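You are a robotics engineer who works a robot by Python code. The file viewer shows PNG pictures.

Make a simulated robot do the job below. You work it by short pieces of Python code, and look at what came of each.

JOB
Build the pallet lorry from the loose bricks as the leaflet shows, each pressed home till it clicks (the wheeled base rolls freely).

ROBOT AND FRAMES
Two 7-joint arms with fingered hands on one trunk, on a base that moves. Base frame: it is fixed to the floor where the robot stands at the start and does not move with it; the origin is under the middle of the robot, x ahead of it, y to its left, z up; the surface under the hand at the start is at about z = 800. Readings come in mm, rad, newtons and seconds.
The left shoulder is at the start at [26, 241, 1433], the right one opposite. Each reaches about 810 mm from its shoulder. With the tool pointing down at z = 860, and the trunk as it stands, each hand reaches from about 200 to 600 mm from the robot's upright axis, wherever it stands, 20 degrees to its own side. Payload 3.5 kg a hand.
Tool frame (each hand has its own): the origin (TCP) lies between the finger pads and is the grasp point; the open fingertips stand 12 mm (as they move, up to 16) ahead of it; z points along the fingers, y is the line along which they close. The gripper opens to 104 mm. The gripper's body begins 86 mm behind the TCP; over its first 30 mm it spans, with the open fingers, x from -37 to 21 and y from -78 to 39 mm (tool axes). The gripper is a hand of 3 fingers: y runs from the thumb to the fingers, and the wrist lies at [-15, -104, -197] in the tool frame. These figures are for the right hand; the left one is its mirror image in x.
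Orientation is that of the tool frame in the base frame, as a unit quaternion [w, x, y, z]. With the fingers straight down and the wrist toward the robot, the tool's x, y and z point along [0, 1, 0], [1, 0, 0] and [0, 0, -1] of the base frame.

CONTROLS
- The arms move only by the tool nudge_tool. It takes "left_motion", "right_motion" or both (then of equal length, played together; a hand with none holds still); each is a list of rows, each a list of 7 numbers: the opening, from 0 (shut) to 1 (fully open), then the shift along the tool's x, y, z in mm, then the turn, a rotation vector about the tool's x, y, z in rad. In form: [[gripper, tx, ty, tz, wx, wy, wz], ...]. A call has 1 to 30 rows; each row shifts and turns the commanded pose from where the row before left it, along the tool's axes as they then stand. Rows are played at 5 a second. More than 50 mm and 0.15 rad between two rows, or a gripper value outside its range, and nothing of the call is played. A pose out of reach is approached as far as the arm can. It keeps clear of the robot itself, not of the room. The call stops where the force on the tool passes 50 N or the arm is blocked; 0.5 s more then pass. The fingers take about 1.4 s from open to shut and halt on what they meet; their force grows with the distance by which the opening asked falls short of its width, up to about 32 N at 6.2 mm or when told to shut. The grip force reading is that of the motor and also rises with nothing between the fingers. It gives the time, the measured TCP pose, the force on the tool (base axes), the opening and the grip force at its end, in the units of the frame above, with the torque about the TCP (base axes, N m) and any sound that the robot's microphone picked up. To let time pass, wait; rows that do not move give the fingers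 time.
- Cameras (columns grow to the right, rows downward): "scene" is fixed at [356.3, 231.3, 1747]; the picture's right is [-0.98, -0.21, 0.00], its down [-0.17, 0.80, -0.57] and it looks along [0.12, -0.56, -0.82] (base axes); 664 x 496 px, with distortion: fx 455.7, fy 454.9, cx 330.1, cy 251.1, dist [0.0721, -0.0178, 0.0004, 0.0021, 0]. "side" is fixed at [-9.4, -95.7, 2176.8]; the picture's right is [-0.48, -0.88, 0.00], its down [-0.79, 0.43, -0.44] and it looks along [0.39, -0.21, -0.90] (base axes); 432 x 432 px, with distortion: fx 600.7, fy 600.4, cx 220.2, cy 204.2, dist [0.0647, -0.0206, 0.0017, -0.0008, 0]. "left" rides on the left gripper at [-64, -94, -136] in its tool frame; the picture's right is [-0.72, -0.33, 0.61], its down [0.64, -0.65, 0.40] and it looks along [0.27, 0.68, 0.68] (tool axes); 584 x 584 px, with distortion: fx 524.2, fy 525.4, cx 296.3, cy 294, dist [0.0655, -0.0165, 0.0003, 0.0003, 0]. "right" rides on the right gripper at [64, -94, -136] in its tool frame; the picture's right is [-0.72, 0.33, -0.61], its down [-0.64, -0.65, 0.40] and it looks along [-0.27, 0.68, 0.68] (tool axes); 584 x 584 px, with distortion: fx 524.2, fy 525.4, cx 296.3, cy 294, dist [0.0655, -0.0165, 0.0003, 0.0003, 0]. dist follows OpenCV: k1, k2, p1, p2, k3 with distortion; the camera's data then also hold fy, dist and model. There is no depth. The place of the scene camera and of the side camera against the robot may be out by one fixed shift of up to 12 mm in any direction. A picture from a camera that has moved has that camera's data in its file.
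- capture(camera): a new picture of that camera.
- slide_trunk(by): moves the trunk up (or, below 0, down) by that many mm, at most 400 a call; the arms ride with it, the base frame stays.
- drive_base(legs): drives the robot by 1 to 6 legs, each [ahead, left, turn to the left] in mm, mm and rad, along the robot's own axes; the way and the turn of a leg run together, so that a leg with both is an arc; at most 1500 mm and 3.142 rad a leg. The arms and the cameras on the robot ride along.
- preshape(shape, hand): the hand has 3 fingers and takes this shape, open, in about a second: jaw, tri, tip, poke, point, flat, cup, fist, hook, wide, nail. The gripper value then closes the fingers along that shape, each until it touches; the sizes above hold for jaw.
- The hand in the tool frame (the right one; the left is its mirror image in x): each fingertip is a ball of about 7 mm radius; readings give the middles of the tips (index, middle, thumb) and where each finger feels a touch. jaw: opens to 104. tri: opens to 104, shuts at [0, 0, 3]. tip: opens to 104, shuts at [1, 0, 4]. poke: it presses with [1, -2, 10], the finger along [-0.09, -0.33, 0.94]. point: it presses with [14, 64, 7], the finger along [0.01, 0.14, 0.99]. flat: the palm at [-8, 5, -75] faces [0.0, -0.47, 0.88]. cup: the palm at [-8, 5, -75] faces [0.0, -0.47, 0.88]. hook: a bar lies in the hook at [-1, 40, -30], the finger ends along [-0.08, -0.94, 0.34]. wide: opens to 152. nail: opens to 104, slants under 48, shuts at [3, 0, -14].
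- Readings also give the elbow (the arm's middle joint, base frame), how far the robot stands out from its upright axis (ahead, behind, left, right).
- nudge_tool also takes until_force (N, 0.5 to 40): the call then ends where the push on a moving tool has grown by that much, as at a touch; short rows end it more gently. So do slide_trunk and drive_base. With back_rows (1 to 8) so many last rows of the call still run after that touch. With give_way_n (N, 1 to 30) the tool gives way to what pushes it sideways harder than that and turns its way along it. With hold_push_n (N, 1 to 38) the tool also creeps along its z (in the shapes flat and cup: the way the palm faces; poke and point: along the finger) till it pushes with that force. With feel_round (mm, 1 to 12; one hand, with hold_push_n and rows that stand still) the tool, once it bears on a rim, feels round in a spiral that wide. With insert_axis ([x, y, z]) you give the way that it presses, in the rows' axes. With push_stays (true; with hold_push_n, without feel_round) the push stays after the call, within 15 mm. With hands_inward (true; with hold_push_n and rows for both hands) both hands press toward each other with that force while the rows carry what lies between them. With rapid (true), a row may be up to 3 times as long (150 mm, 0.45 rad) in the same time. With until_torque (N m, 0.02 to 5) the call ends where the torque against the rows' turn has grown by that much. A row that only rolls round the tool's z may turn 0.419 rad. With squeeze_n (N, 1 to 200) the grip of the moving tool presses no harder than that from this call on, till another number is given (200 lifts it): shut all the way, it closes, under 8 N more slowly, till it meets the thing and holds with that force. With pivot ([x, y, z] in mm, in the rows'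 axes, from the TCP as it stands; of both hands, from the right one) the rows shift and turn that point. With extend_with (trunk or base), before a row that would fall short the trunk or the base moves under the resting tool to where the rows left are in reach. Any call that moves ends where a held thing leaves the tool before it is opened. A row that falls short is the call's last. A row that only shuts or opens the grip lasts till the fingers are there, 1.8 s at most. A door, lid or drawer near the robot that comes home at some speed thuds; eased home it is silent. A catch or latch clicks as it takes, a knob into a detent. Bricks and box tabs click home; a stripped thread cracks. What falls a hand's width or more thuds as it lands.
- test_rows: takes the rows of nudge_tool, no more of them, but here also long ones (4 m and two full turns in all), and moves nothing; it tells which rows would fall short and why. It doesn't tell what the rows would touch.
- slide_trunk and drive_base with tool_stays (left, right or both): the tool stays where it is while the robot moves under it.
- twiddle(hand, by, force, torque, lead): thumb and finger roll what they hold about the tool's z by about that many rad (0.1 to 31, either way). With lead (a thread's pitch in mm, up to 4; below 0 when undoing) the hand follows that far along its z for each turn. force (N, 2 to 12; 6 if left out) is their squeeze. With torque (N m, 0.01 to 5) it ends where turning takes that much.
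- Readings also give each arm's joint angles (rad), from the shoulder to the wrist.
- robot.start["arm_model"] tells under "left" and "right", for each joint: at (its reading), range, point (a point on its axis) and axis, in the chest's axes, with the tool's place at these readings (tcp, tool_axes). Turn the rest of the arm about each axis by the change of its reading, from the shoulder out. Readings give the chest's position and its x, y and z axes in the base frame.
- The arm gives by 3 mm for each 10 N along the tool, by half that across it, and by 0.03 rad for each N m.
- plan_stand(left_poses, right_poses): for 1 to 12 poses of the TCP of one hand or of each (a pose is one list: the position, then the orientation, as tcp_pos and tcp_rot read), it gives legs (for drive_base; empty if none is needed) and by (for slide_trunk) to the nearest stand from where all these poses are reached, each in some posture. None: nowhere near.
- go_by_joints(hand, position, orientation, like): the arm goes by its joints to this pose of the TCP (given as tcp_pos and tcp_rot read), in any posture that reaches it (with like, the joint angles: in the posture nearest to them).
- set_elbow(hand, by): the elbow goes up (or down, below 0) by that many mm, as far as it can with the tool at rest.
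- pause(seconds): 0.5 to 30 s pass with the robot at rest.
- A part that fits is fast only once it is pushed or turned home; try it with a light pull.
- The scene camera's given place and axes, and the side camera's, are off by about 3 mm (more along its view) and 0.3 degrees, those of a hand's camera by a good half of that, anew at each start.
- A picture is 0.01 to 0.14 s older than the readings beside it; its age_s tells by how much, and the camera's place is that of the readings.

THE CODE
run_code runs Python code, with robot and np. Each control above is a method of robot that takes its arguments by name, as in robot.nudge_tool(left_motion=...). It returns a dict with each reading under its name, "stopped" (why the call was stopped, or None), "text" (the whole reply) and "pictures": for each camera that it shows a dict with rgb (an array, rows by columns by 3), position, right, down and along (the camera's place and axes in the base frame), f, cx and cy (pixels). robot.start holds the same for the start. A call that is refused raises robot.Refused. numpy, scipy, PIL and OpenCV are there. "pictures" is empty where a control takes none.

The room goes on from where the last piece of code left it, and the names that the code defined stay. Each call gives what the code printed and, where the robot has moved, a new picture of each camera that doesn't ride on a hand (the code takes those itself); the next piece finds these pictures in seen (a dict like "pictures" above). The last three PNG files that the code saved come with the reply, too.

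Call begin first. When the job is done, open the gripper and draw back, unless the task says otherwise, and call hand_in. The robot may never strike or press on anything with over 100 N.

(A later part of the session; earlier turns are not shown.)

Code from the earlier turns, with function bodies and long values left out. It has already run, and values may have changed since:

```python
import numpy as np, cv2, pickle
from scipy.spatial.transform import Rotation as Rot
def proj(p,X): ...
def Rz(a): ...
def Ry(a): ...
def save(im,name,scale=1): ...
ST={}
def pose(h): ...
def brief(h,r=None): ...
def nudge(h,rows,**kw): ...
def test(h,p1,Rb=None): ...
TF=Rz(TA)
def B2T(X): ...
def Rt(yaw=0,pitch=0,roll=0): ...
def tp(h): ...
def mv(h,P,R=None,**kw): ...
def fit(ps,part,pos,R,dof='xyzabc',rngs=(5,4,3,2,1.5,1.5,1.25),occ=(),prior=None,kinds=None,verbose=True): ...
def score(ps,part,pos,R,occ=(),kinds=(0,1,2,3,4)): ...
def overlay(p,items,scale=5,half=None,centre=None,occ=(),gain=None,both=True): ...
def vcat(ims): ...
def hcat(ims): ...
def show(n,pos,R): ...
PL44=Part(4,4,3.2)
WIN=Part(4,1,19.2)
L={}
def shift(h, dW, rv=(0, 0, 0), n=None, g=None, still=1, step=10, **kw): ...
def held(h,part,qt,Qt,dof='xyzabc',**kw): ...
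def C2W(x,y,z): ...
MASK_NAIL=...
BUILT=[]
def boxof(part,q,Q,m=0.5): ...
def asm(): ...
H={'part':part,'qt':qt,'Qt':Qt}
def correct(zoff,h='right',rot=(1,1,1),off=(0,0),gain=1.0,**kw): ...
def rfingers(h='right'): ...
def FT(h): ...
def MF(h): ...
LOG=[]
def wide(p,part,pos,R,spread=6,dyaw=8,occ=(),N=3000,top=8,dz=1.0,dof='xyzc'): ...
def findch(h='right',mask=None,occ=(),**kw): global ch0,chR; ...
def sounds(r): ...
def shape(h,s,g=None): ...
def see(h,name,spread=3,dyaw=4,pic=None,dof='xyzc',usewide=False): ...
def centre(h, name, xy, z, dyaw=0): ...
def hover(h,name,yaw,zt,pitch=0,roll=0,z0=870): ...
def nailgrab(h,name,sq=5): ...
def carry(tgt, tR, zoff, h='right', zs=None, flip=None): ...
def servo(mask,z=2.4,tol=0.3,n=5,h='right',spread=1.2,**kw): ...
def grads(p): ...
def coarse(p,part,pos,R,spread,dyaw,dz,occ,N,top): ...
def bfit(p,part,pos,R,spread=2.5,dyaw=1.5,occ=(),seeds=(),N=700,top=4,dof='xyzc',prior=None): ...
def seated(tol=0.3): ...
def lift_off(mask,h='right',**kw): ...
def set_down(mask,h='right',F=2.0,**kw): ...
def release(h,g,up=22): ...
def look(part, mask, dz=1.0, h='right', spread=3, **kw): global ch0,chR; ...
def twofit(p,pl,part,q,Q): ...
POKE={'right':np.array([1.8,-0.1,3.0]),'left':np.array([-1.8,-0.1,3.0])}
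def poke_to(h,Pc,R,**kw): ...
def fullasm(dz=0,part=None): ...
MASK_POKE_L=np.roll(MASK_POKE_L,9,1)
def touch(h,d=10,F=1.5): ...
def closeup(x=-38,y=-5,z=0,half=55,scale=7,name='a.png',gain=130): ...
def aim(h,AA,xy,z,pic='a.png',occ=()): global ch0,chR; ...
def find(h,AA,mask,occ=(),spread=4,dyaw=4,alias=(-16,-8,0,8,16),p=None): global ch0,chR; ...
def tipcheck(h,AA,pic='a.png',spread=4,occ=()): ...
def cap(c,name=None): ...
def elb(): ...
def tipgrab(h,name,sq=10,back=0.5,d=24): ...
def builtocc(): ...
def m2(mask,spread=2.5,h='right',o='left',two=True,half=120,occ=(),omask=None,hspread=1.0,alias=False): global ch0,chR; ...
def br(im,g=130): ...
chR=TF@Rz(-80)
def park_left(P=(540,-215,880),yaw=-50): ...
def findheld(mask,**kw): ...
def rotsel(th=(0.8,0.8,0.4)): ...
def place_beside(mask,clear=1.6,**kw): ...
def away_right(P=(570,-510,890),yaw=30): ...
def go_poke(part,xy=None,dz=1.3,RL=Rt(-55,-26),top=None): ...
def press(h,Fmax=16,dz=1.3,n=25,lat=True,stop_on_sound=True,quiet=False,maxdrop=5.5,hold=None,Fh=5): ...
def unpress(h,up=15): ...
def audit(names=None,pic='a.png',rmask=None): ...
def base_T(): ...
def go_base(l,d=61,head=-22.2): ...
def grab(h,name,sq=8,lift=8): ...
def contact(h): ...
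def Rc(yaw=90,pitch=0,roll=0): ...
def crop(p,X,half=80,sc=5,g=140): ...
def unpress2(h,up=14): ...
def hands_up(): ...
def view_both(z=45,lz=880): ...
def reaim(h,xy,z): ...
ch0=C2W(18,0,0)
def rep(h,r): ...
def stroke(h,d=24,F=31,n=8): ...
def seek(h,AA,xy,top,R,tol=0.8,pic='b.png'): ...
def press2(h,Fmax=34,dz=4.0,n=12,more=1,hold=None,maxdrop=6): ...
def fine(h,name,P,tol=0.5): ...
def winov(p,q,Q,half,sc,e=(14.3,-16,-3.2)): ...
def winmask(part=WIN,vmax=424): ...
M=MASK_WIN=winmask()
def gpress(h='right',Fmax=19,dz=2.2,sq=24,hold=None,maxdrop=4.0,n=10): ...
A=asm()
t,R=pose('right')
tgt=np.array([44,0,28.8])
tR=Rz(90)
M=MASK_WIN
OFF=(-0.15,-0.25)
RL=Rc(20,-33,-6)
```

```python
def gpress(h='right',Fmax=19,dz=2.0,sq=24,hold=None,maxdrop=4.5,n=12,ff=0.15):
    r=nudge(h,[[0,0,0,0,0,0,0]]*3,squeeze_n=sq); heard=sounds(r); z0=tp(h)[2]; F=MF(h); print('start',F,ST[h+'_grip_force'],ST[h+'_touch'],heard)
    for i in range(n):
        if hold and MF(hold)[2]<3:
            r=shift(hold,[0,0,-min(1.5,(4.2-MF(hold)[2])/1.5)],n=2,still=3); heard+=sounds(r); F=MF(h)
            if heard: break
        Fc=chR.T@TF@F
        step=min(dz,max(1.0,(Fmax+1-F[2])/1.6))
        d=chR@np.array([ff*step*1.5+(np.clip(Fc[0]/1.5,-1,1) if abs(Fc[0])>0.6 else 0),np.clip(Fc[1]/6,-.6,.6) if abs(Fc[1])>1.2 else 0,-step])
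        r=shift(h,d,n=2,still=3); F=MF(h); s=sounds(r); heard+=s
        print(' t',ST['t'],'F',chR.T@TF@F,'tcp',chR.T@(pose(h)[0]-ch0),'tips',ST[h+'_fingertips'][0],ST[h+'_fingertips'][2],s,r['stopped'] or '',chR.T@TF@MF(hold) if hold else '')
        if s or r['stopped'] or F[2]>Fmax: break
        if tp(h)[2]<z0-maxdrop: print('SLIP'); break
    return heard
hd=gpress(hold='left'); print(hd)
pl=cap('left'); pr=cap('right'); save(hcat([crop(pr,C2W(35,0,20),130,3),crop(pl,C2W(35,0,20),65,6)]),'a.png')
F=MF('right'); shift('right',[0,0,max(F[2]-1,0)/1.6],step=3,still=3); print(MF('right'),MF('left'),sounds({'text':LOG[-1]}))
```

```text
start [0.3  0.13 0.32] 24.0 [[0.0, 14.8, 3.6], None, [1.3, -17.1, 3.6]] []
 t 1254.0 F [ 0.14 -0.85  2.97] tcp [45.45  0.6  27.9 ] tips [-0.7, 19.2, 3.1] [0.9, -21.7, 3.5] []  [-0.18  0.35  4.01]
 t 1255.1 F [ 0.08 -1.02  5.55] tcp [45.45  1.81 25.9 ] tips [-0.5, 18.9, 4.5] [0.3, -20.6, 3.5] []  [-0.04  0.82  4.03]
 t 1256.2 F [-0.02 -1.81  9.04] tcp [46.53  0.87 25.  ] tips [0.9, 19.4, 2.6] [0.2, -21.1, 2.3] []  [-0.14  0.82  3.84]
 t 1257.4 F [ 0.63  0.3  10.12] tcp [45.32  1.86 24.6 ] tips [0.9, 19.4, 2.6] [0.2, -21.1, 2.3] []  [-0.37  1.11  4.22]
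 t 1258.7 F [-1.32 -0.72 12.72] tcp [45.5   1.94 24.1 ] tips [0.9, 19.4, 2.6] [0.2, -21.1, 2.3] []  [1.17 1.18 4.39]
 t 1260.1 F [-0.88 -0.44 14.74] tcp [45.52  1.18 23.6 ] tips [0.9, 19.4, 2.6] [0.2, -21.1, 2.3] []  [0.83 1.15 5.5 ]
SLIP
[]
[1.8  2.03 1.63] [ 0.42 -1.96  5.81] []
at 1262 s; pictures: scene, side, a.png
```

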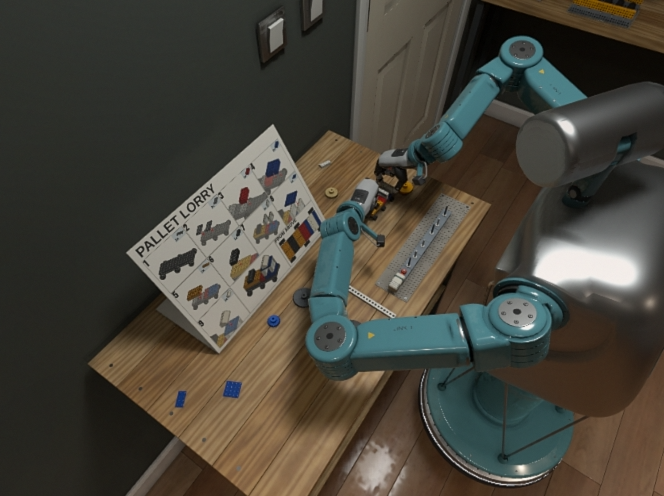

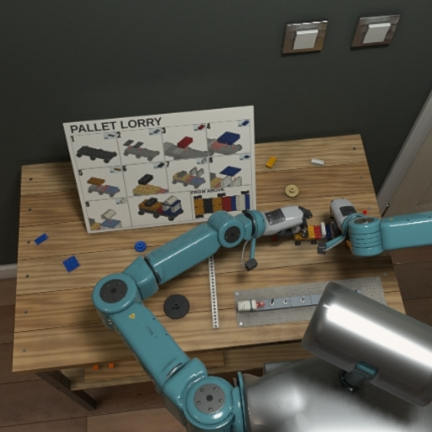

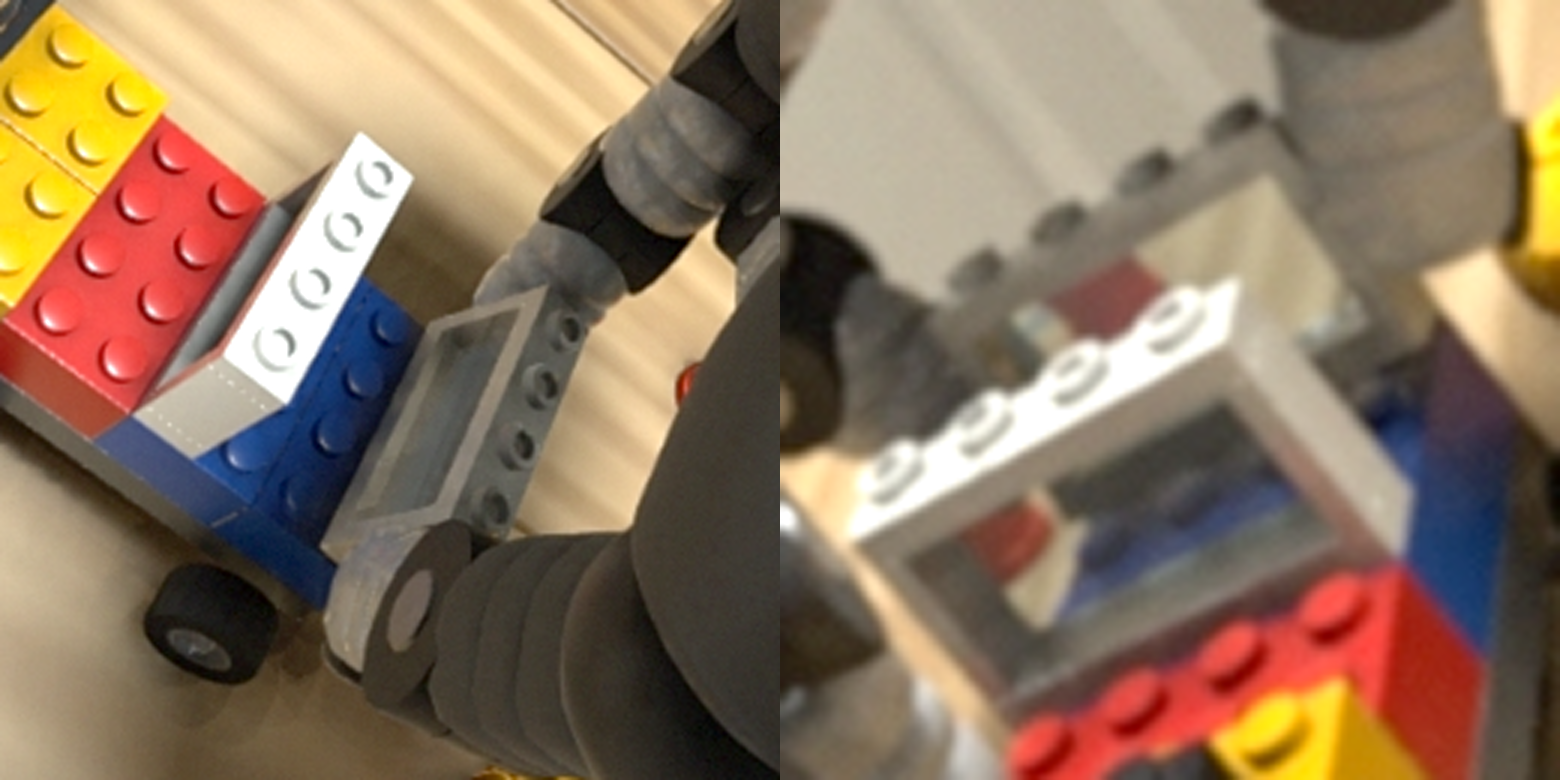

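```python
def pose_held(mask,spread=2.0,tilt=(0,4,8,-4)):
    global ch0,chR
    pr=cap('right'); pr['mask']=mask; t,R=pose('right'); part=H['part']
    oc=[boxof(part,ch0+chR@tgt,chR@tR,3)]
    c,Cq=bfit(pr,A,ch0,chR,spread=4,dyaw=3,occ=oc,seeds=[(ch0,chR)]); ch0=np.array([c[0],c[1],ch0[2]]); chR=Cq; show('chassis',c,Cq)
    pl=cap('left'); pl['mask']=MASK_POKE_L; pl['occ']=rfingers('right')
    c2,C2=bfit(pl,A,c+[0,0,1],Cq,spread=3,occ=oc,seeds=[(c,Cq)])
    D=Cq@C2.T; pl['position']=c+D@(pl['position']-c2); pl['_R']=D@pl['_R']; pl['right'],pl['down'],pl['along']=pl['_R'].T
    bo=[(c+Cq@q_,Cq@Q_,[-pt.a-.1,-pt.b-.1,-pt.h],[pt.a+.1,pt.b+.1,0.8]) for n,pt,q_,Q_ in BUILT if q_[2]>tgt[2]-part.h+0.5]
    pl['occ']=pl['occ']+bo; best=[]
    for a in tilt:
        for dz in (0.3,1.3):
            D=Ry(a); q=c+Cq@(tgt+[0,0,dz-part.h]+D@np.array([0,0,part.h])); Q=Cq@D@tR
            q,Q=fit([pr,pl],part,q,Q,rngs=(3,2,1.5,1.25),verbose=False); best.append((score([pr,pl],part,q,Q),a,q,Q))
    best.sort(key=lambda b:-b[0]); s,a,q,Q=best[0]
    e=Cq.T@(q-c)-tgt; rv=np.degrees(Rot.from_matrix(Cq.T@Q@tR.T).as_rotvec()); eb=Cq.T@(q+Q@np.array([0,0,-part.h])-c)-tgt+[0,0,part.h]
    print('top',e,'rot',rv,'bottom',eb,'in tool',R.T@(q-t),[round(b[0],2) for b in best])
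    H.update(q=q,Q=Q,c=c,Cq=Cq,e=e,rv=rv,qt=R.T@(q-t),Qt=R.T@Q,p=pr,pl=pl)
    save(vcat([overlay(pr,[(part,q,Q)],scale=4,half=90,centre=proj(pr,q-[0,0,8]),gain=140),overlay(pl,[(part,q,Q)],scale=8,half=45,centre=proj(pl,q-[0,0,8]),gain=140)]),'m.png',0.9)
pose_held(M); print(ST['right_touch'])
```

```text
chassis T [ 592.24 -383.22  816.83] ypr [-92.27   0.     0.  ]
top [3.4  0.12 0.42] rot [-0.36 10.7   0.03] bottom [-0.16  0.    0.75] in tool [ 0.46 -0.89 -5.76] [np.float32(4.0), np.float32(4.0), np.float32(3.46), np.float32(3.3), np.float32(2.74), np.float32(2.71), np.float32(2.71), np.float32(2.69)]
[[1.3, 15.2, 2.9], None, [0.1, -17.3, 1.8]]
at 1262 s; pictures: m.png
```

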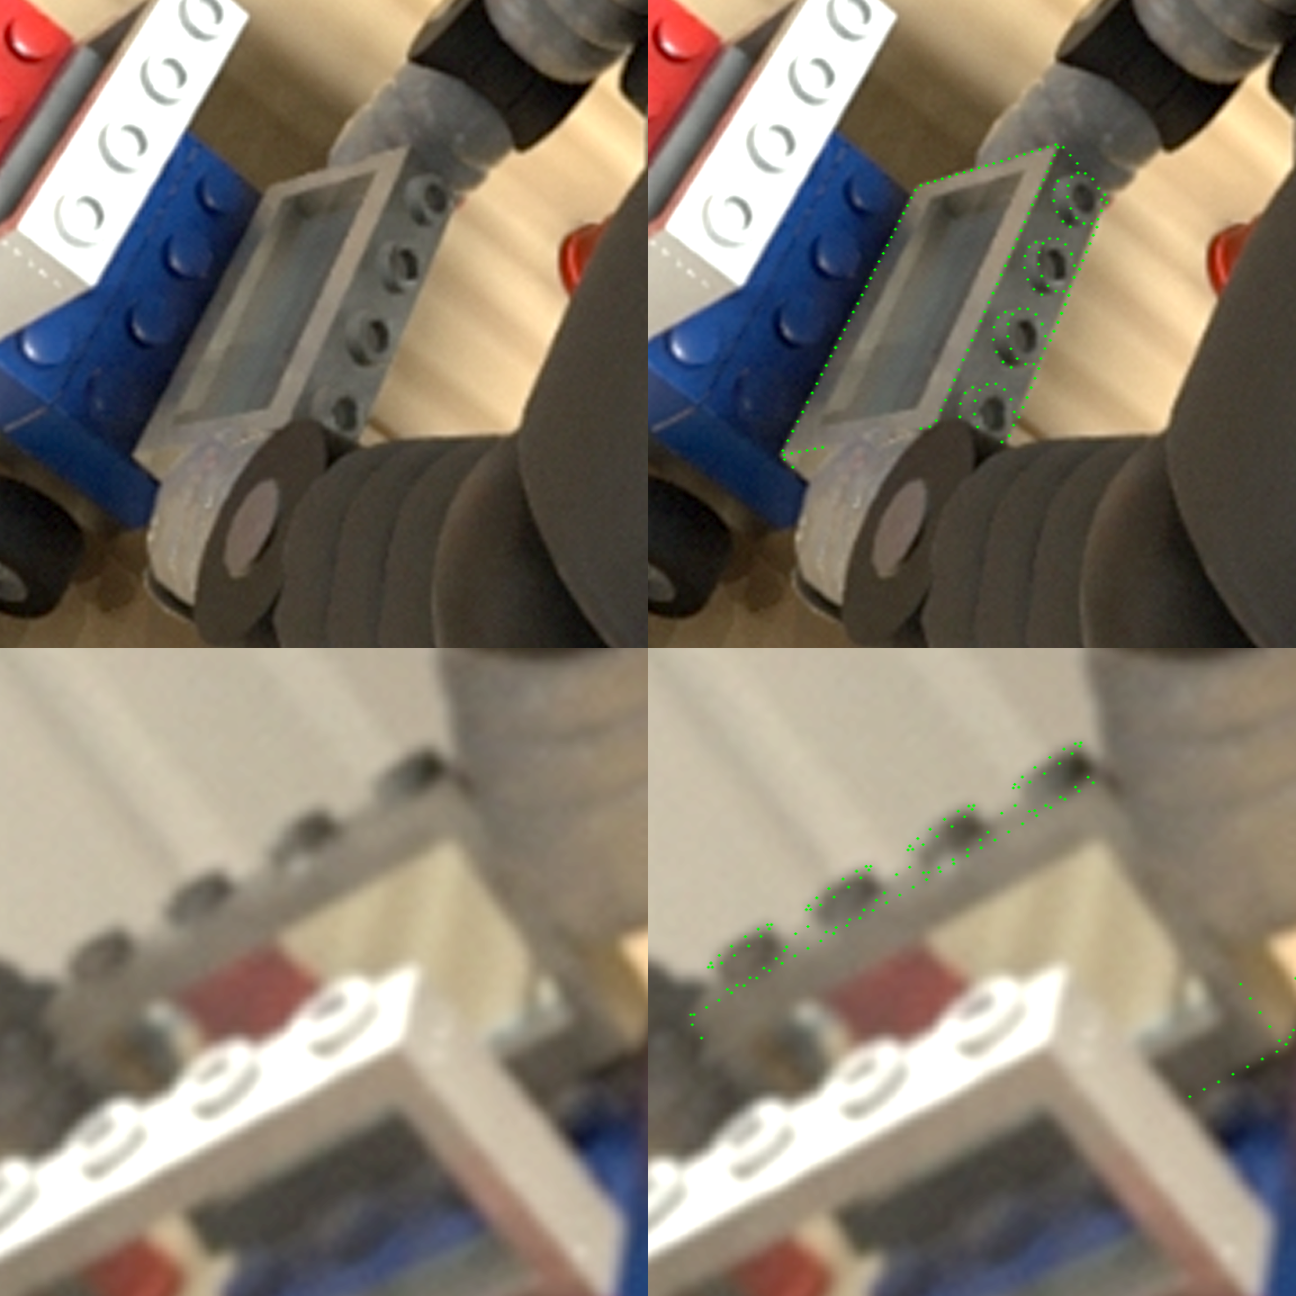

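```python
def tilt_now():
    global ch0,chR
    pr=cap('right'); pr['mask']=M; t,R=pose('right')
    c,Cq=bfit(pr,A,ch0,chR,spread=3,dyaw=1.5,N=300,top=2,occ=[boxof(WIN,ch0+chR@tgt,chR@tR,3)],seeds=[(ch0,chR)])
    best=[]
    for a in np.arange(-6,13,1.0):
        for dx in (-0.3,0,0.3):
            for dz in (0,0.4,0.8):
                D=Ry(a); q=c+Cq@(tgt+[dx,0,dz+4*abs(np.sin(np.radians(a)))-WIN.h]+D@np.array([0,0,WIN.h])); best.append((score([pr],WIN,q,Cq@D@tR),a,dx,dz))
    best.sort(key=lambda b:-b[0]); ch0=np.array([c[0],c[1],ch0[2]]); chR=Cq
    return best[0][1:]
print(tilt_now()); hd=[]
for i in range(7):
    t,R=pose('right'); piv=C2W(48,0,9.6); a=tilt_now()[0]
    ang=np.radians(-2.0 if (a>1.5 and i<4) else 0); rv=chR@np.array([0,ang,0])
    dW=Rot.from_rotvec(rv).apply(t-piv)-(t-piv)
    Fc=chR.T@TF@MF('right'); want=np.clip(a*0.3,-1.5,2.0)
    dW=dW+chR@np.array([np.clip((Fc[0]-want)/1.8,-1,1),np.clip(Fc[1]/5,-.6,.6) if abs(Fc[1])>1.2 else 0,-1.7])
    r=shift('right',dW,rv,n=3,still=3); hd+=sounds(r); F=MF('right')
    print(' lean',a,'F',chR.T@TF@F,'tcp',chR.T@(pose('right')[0]-ch0),'hold',chR.T@TF@MF('left'),sounds(r))
    if hd or F[2]>17 or MF('left')[2]<2: break
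print('lean',tilt_now())
```

```text
(np.float64(11.0), -0.3, 0)
 lean 11.0 F [-0.56 -2.49  4.02] tcp [46.15  0.29 23.7 ] hold [0.81 0.03 4.96] []
 lean 10.0 F [ 0.62 -2.27  7.08] tcp [47.18  1.04 23.2 ] hold [-0.57 -0.18  5.17] []
 lean 10.0 F [ 0.17 -0.28  9.23] tcp [45.18  0.94 23.2 ] hold [-0.2  -0.05  5.14] []
 lean 9.0 F [ 0.79 -0.94 11.86] tcp [45.16  2.18 23.4 ] hold [-0.88 -0.01  5.18] []
 lean 6.0 F [ 1.04 -0.61 14.07] tcp [45.59 -0.05 21.4 ] hold [-1.25 -0.05  4.51] ['heard: click']
lean (np.float64(0.0), 0, 0)
at 1269 s; pictures: scene, side
```

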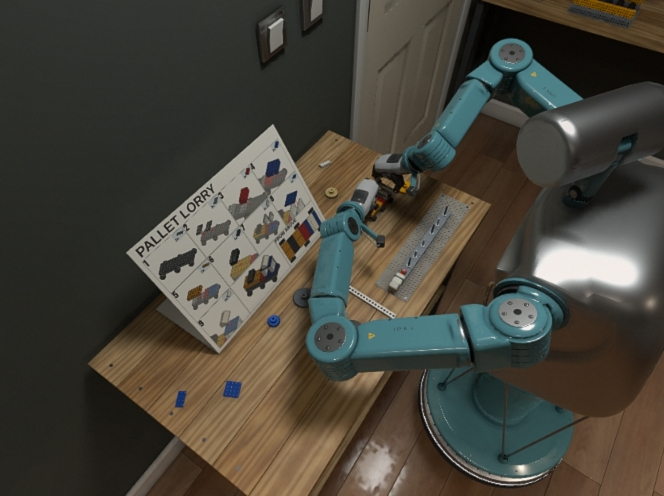

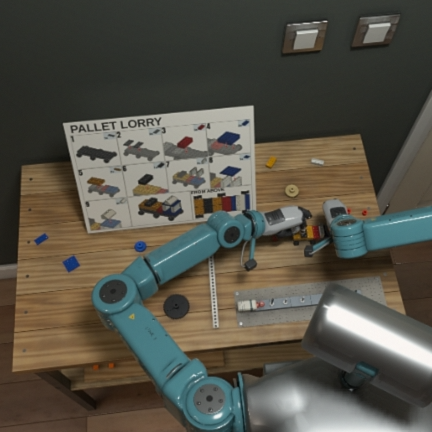

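```python
for i in range(6):
    Fc=chR.T@TF@MF('right')
    if Fc[2]<4.5: break
    r=shift('right',chR@np.array([np.clip(Fc[0]/2,-1,1),np.clip(Fc[1]/4,-.8,.8),min(2.5,(Fc[2]-3)/1.7)]),n=2,still=3); print(chR.T@TF@MF('right'),sounds(r))
r=nudge('right',[[0.43,0,0,0,0,0,0]]*2); print(sounds(r),ST.get('right_touch'),MF('right'))
r=shift('right',[0,0,40],step=7); print(sounds(r))
unpress('left',20)
BUILT.append(('win2',WIN,tgt.copy(),tR.copy())); A=asm()
def view_both():
    shape('right','poke'); poke_to('right',(85,-15,62),Rt(50,-22),quiet=True)
    mv('left',(B2T(ch0)[0]-37,B2T(ch0)[1]+97,895),Rt(-55,-25),quiet=True)
view_both(); audit(['or1','or2','black','red','blue1','blue2','win1','win2'])
```

```text
[0.77 0.9  9.31] []
[-0.59  0.81  5.89] []
[-0.31  0.39  3.6 ] []
[] None [0.28 0.18 1.31]
[]
off left [ 592.57 -355.56  869.7 ] []
  find [(-16, 3.22), (-8, 4.98), (0, 4.98), (8, 3.27), (16, 3.1)]
chassis T [ 591.9  -376.7   816.43] ypr [-92.35   0.     0.  ]
red [ 0.02  0.07 -0.02] [ 0.17 -0.17 -0.07]
blue1 [ 0.02  0.14 -0.45] [-1.07 -0.68 -0.92]
blue2 [-0.05 -0.05 -0.14] [-0.62 -0.97  0.4 ]
or1 [0.04 0.05 0.03] [-0.49 -0.03 -0.08]
or2 [ 0.06  0.08 -0.03] [-0.02 -0.1  -0.16]
black [-0.08  0.28 -0.13] [-0.39 -0.35 -0.05]
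win1 [0.1  0.01 0.06] [ 0.12  0.02 -0.23]
win2 [-0.16  0.11 -0.04] [ 0.02 -0.16  0.1 ]
at 1288 s; pictures: scene, side, a.png
```

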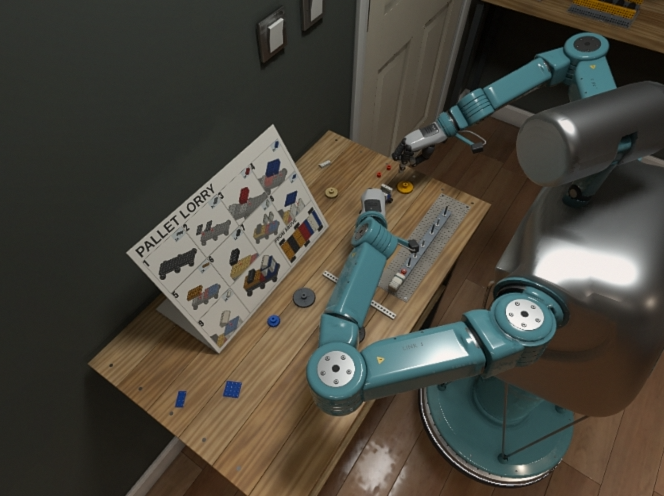

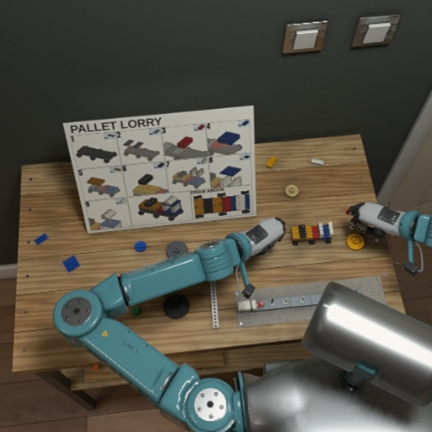

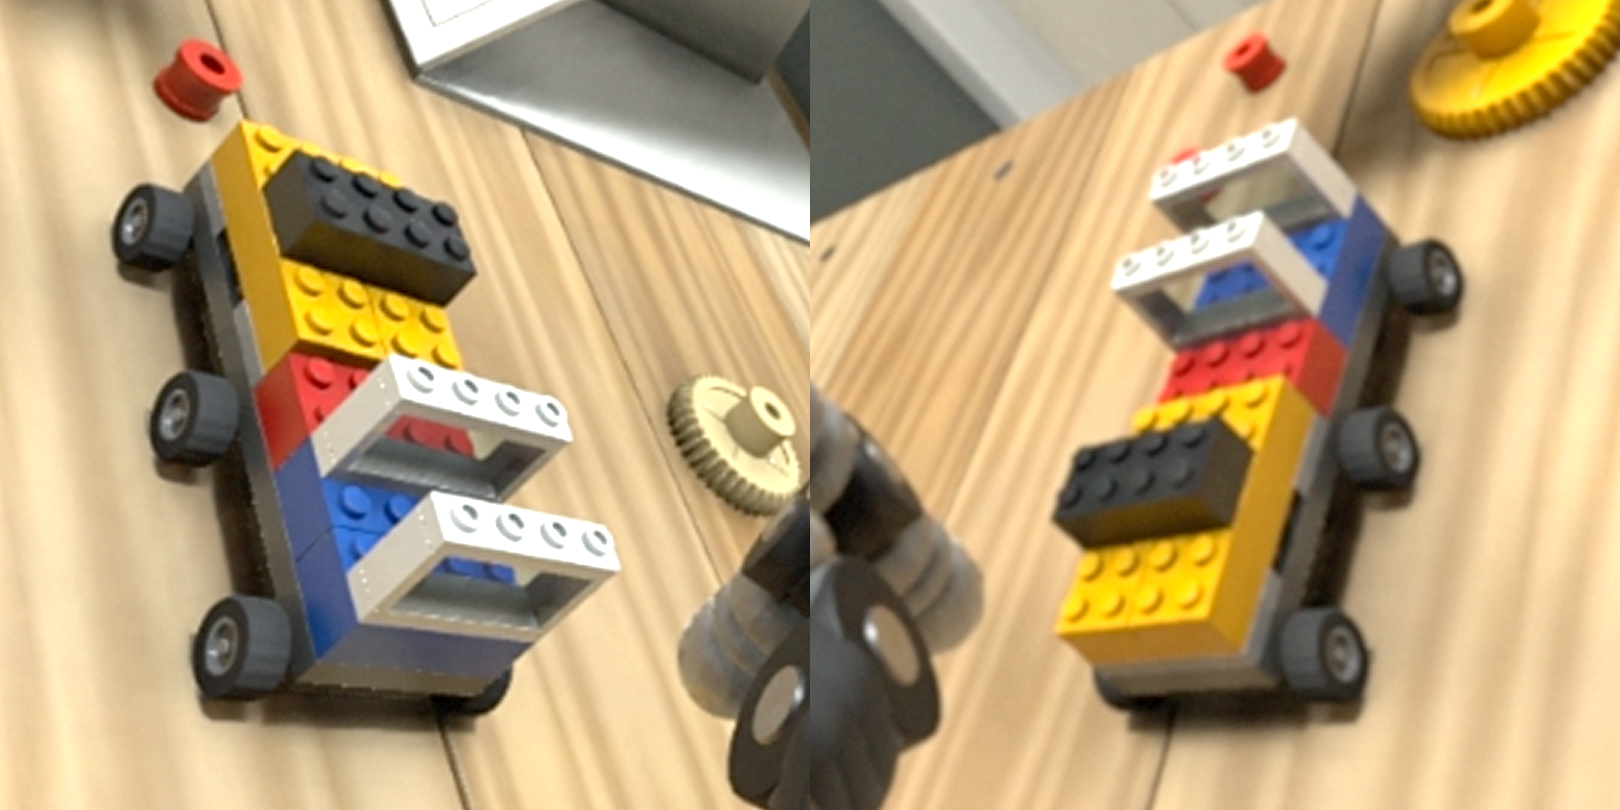

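```python
hands_up(); go_base(170); shape('right','nail',0.39)
mv('left',(520,430,980),Rt(-20,0),quiet=True)
part,q,Q=L['pl44']; q[2]=803
hover('right','pl44',27.7,840,z0=900); elb()
see('right','pl44',spread=3,pic='a.png')
centre('right','pl44',(0,-0.5),10); see('right','pl44',spread=2)
centre('right','pl44',(0,-0.5),0); see('right','pl44',spread=2,pic='b.png')
```

```text
base (array([ 61.99, 167.  ]), np.float64(-22.345354010102106)) None [] hands [514.42 339.86 965.3 ] [514.36  -0.6  965.  ]
right t 1303.3 pos [617.9 -27.4 839.6] F [-0.6, 0.3, -1.0] T [-0.03, 0.03, 0.01] w 40.8 gf 0.2 stop None
   err [-0.75 -0.39 -0.4 ] [0.07 0.25 0.01]
elbows [ 269.99  699.03 1085.9 ] [ 465.   -107.26 1148.9 ]
pl44 [584.03 209.76 802.37] yaw 27.7 tool yaw 27.7 in tool [ 0.67  2.33 37.23] tips [  1.3  27.1 -13.1] [  1.5 -28.  -15. ] score 3.85
pl44 [583.92 209.36 802.19] yaw 27.7 tool yaw 27.7 in tool [ 0.81 -0.96 10.02] tips [  1.3  27.1 -13.1] [  1.5 -28.  -15. ] score 3.53
pl44 [583.36 210.39 802.75] yaw 27.7 tool yaw 27.7 in tool [-0.04 -0.9   0.05] tips [  1.3  27.1 -13.1] [  1.5 -28.  -15. ] score 3.5
at 1306 s; pictures: scene, side, a.png, b.png
```

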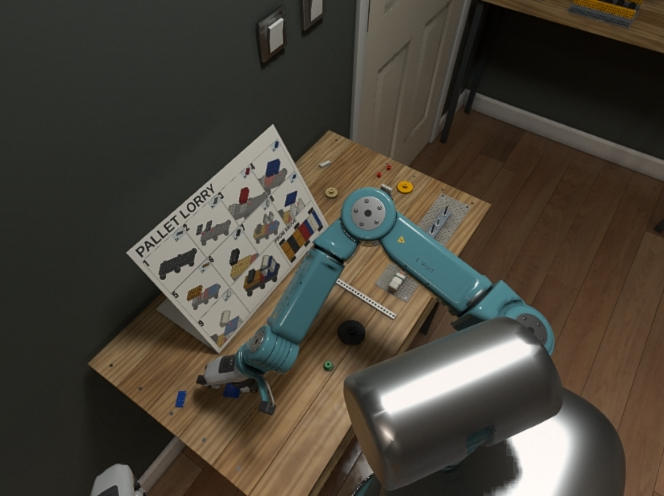

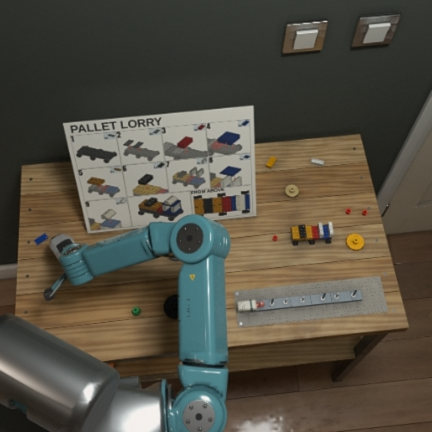

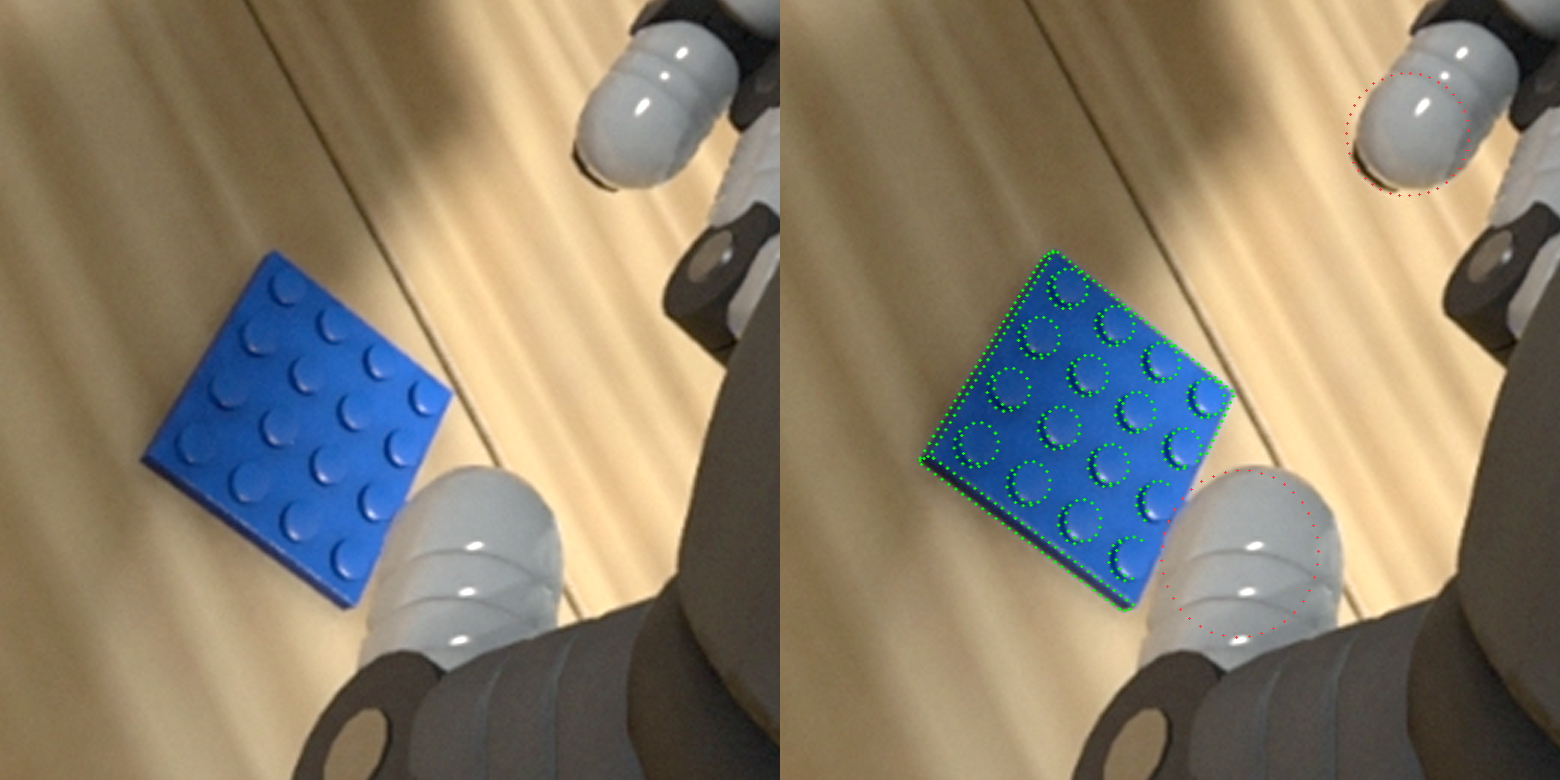

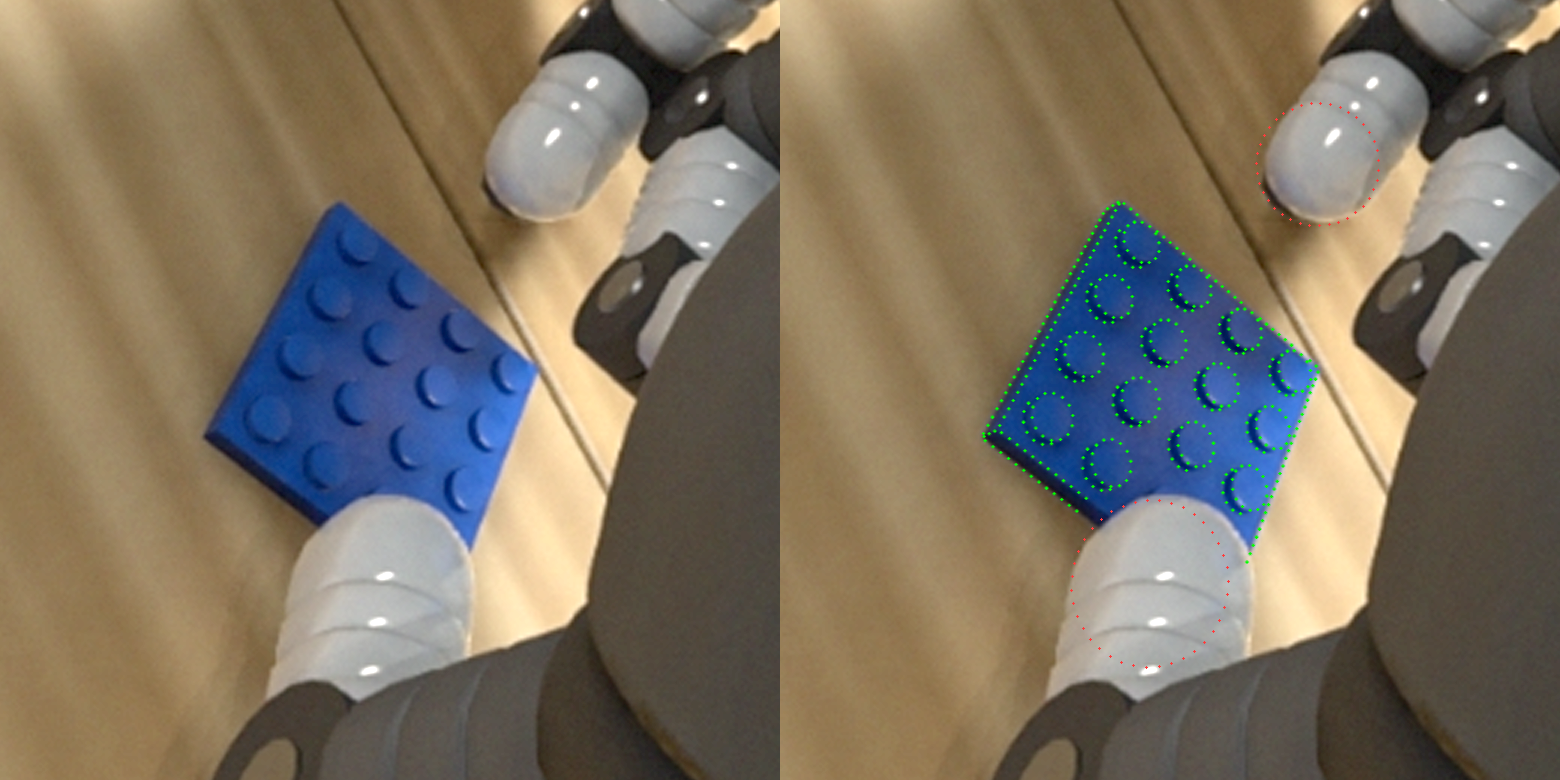

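```python
nailgrab('right','pl44')
```

```text
right t 1308.7 pos [621.  -26.8 793. ] F [0.3, -0.4, 0.3] T [-0.02, -0.01, 0.0] w 41.4 gf 0.0 stop stopped in row 13 (right hand): the force on the tool changed by as much as was asked; the commanded pose now lies on the row's line, as far along as the tool got
[[5.2, 23.9, -6.9], None, None] []
right t 1310.8 pos [619.2 -26.6 793. ] F [0.2, -0.7, 3.3] T [0.0, -0.03, -0.03] w 25.8 gf 4.9 stop None
[[0.8, 14.9, -7.7], None, [-1.6, -17.3, -7.4]] []
held in tool [ 0.21 -0.33 -9.28] world ypr [27.73 -0.09  0.04] tool ypr [27.63  0.08  0.08]
right t 1312.0 pos [619.7 -27.8 808.8] F [-0.3, 0.2, 0.7] T [0.0, 0.04, 0.01] w 25.4 gf 5.4 stop None
[[-1.2, 15.1, -7.8], None, [-2.0, -16.3, -6.7]] []
held in tool [ 0.25 -0.32 -8.81] world ypr [27.96  0.53 -3.92] tool ypr [27.71  0.24  0.09]
at 1312 s; pictures: scene, side, a.png
```

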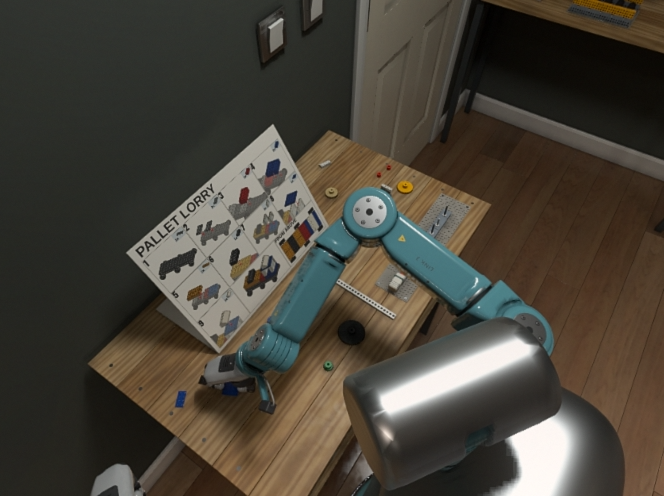

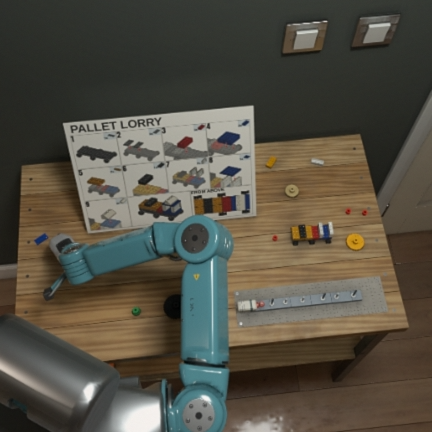

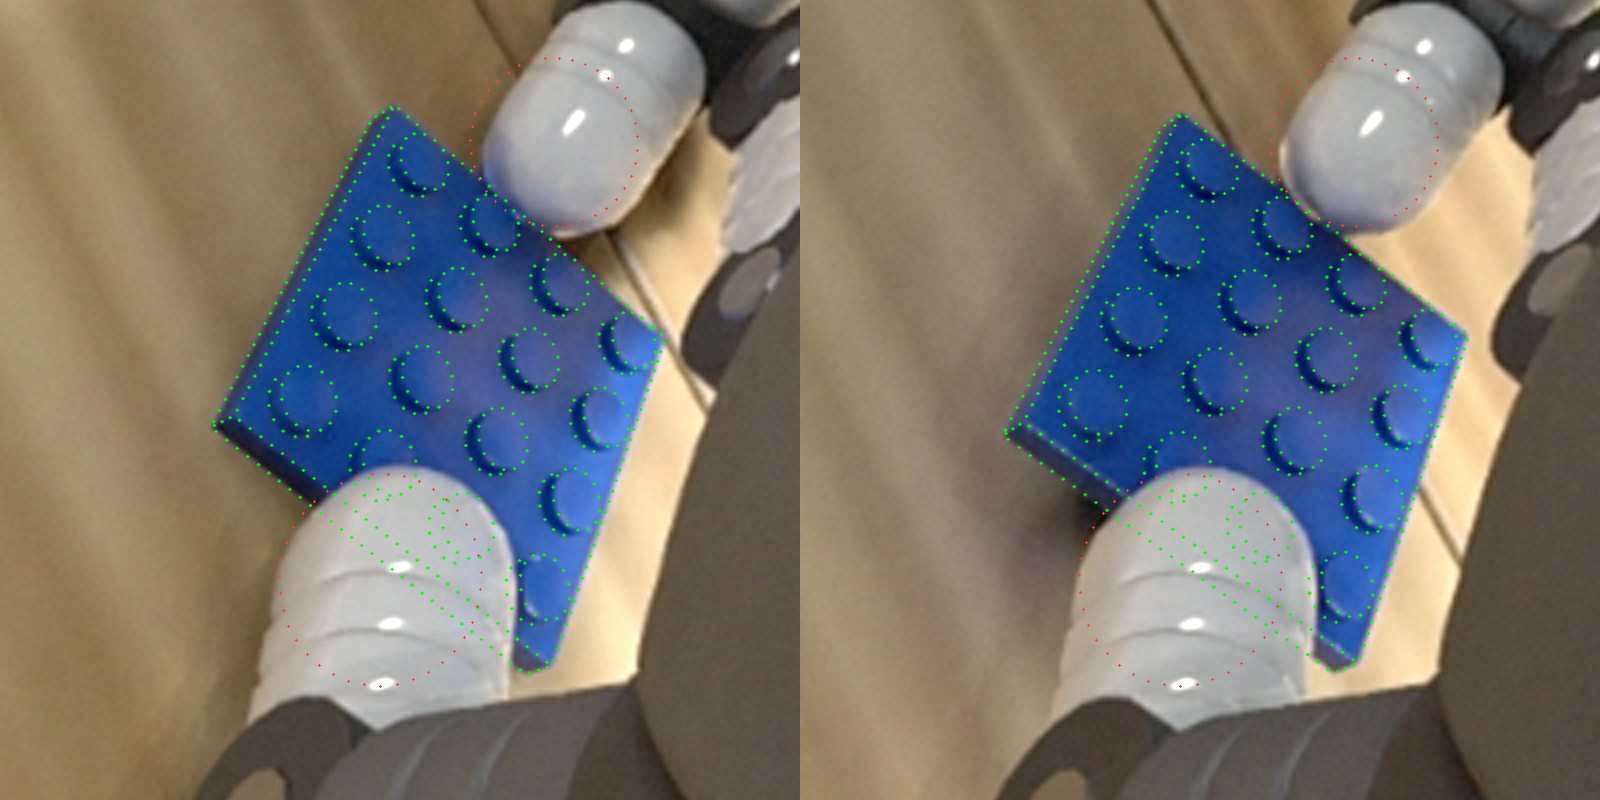

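```python
shift('right',[0,0,85],step=12,still=0); mv('right',(520,20,900),Rt(15),step=25,astep=0.1,quiet=True)
mv('left',(520,370,980),Rt(-40,0),quiet=True)
go_base(-330); brief('right'); elb(); print(ST['right_touch'])
p,q,Q,qt,Qt=held('right',PL44,H['qt'],H['Qt'],verbose=False); H.update(qt=qt,Qt=Qt)
tgt=np.array([32,0,32.0]); tR=Rz(90); M=MASK_NAIL
carry(tgt,tR,10,zs=885); elb()
mv('left',(545,-270,895),Rt(-50,-10),quiet=True); H.pop('lrel',None)
findheld(M); m2(M,hspread=1.0)
```

```text
base (array([  59.58, -326.49]), np.float64(-22.40264978961519)) None [] hands [ 518.06 -124.81  978.7 ] [ 517.63 -476.54  899.4 ]
right t 1320.5 pos [ 299.2 -636.8  899.4] F [-0.6, 0.7, -0.6] T [0.05, -0.01, 0.0] w 25.2 gf 5.3 stop None
elbows [ 309.33  184.99 1092.  ] [ 360.99 -785.32 1154.5 ]
[[-1.7, 14.0, -7.7], None, [-1.7, -16.6, -7.2]]
held in tool [ 0.13 -0.08 -8.32] world ypr [15.17  0.26 -8.35] tool ypr [14.98 -0.01 -0.16]
hand ypr [-2.58 -0.24  8.19]
right t 1324.0 pos [ 394.  -601.9  850.3] F [0.0, 0.7, 0.6] T [-0.03, 0.01, 0.02] w 25.2 gf 5.2 stop None
elbows [ 310.53  181.27 1095.6 ] [ 436.63 -706.28 1128.9 ]
  find [(-16, 3.22), (-8, 2.95), (0, 4.45), (8, 3.19), (16, 2.95)]
chassis T [ 592.16 -377.56  817.31] ypr [-92.2   0.    0. ]
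ERR [-0.12  0.63  9.98] rot [ 0.26 -0.48 -0.09] | in tool [ 0.3  -0.3  -8.64] | chassis [ 592.15 -377.56  817.31] -92.21 sc 3.8 4.5
ERR2 [-0.3   0.19 10.56] rot [-0.12 -0.04 -0.16] off [0.24 1.11 1.18] sc 4.1 3.9
at 1326 s; pictures: scene, side, m.png
```

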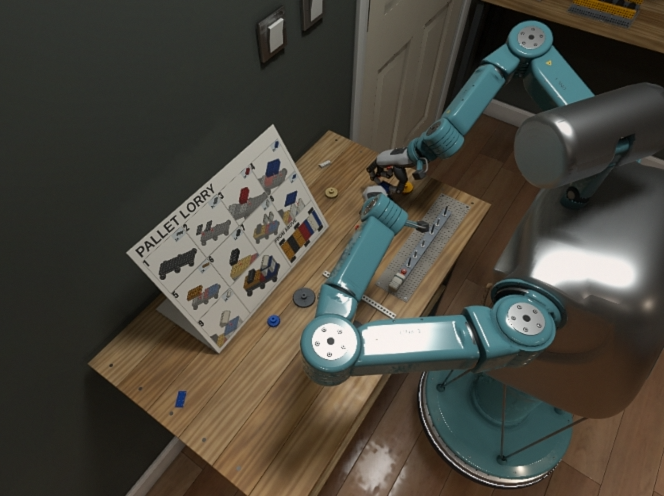

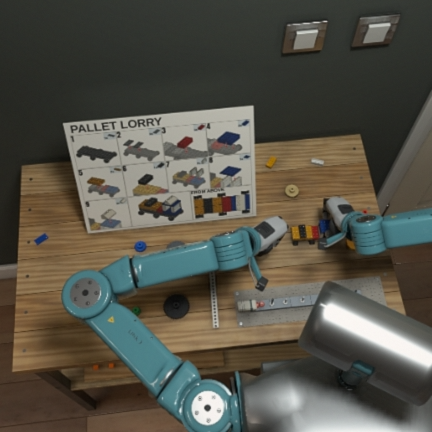

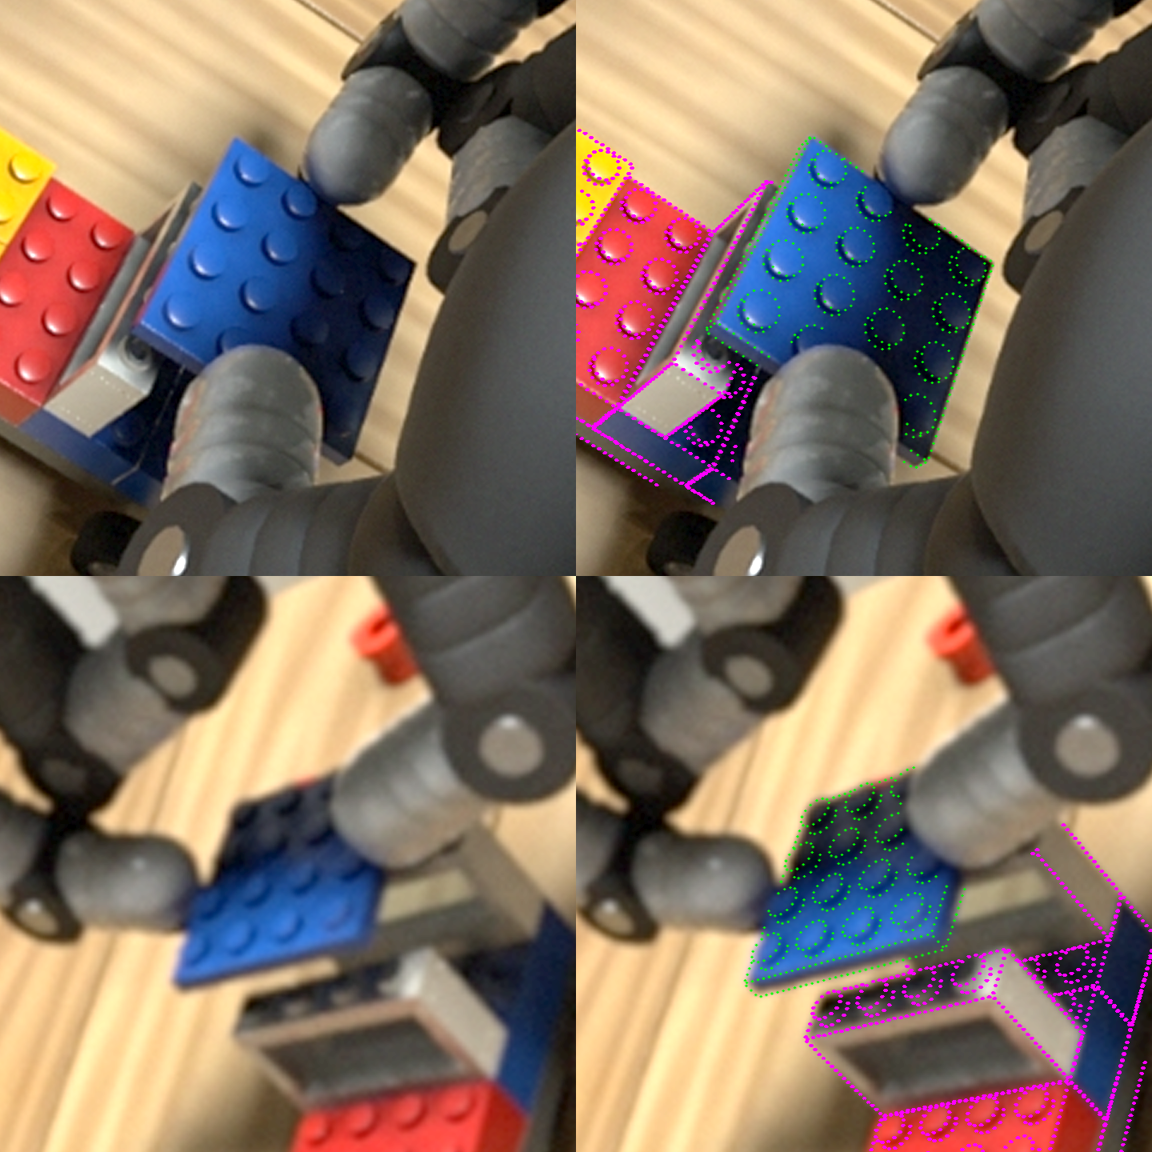

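```python
correct(4.5,rot=rotsel((0.7,0.7,0.4))); m2(M,hspread=0.7)
for i in range(4):
    rot=rotsel((0.7,0.7,0.5)); correct(2.8,gain=0.65,rot=rot); m2(M,hspread=0.7)
    if np.abs(H['e'][:2]).max()<0.45: break
H['rv'][:]=0; H['e'][:2]*=0.5; H['e'][2]-=0.3
set_down(M,F=2.0,hspread=0.7); print(MF('right'),'seated',seated(0.35))
```

```text
ERR [ 0.65 -0.38  4.76] rot [ 0.14 -0.43 -0.17] | in tool [ 0.32 -0.36 -8.7 ] | chassis [ 591.97 -376.87  817.49] -92.2 sc 3.6 4.5
ERR2 [ 0.53 -0.67  5.15] rot [-0.12 -0.13 -0.21] off [0.24 0.21 0.72] sc 4.1 3.6
ERR [0.1  0.65 2.77] rot [ 0.08 -0.54 -0.25] | in tool [ 0.28 -0.29 -8.61] | chassis [ 592.24 -376.78  816.  ] -92.2 sc 3.6 4.5
ERR2 [0.01 0.45 3.05] rot [-0.28 -0.42 -0.32] off [-0.15  0.42  2.47] sc 3.9 3.4
down [-0.04 -0.25  0.34] []
down [0.15 0.26 2.52] []
ERR [ 0.44 -0.33  1.13] rot [ 0.6   0.21 -0.08] | in tool [ 0.31 -0.36 -8.84] | chassis [ 591.81 -377.13  815.36] -92.21 sc 3.8 4.6
ERR2 [ 0.31 -0.66  1.57] rot [ 0.24  0.46 -0.15] off [0.41 0.   2.75] sc 4.1 3.6
[0.15 0.26 2.52] seated False
at 1330 s; pictures: scene, side, m.png
```

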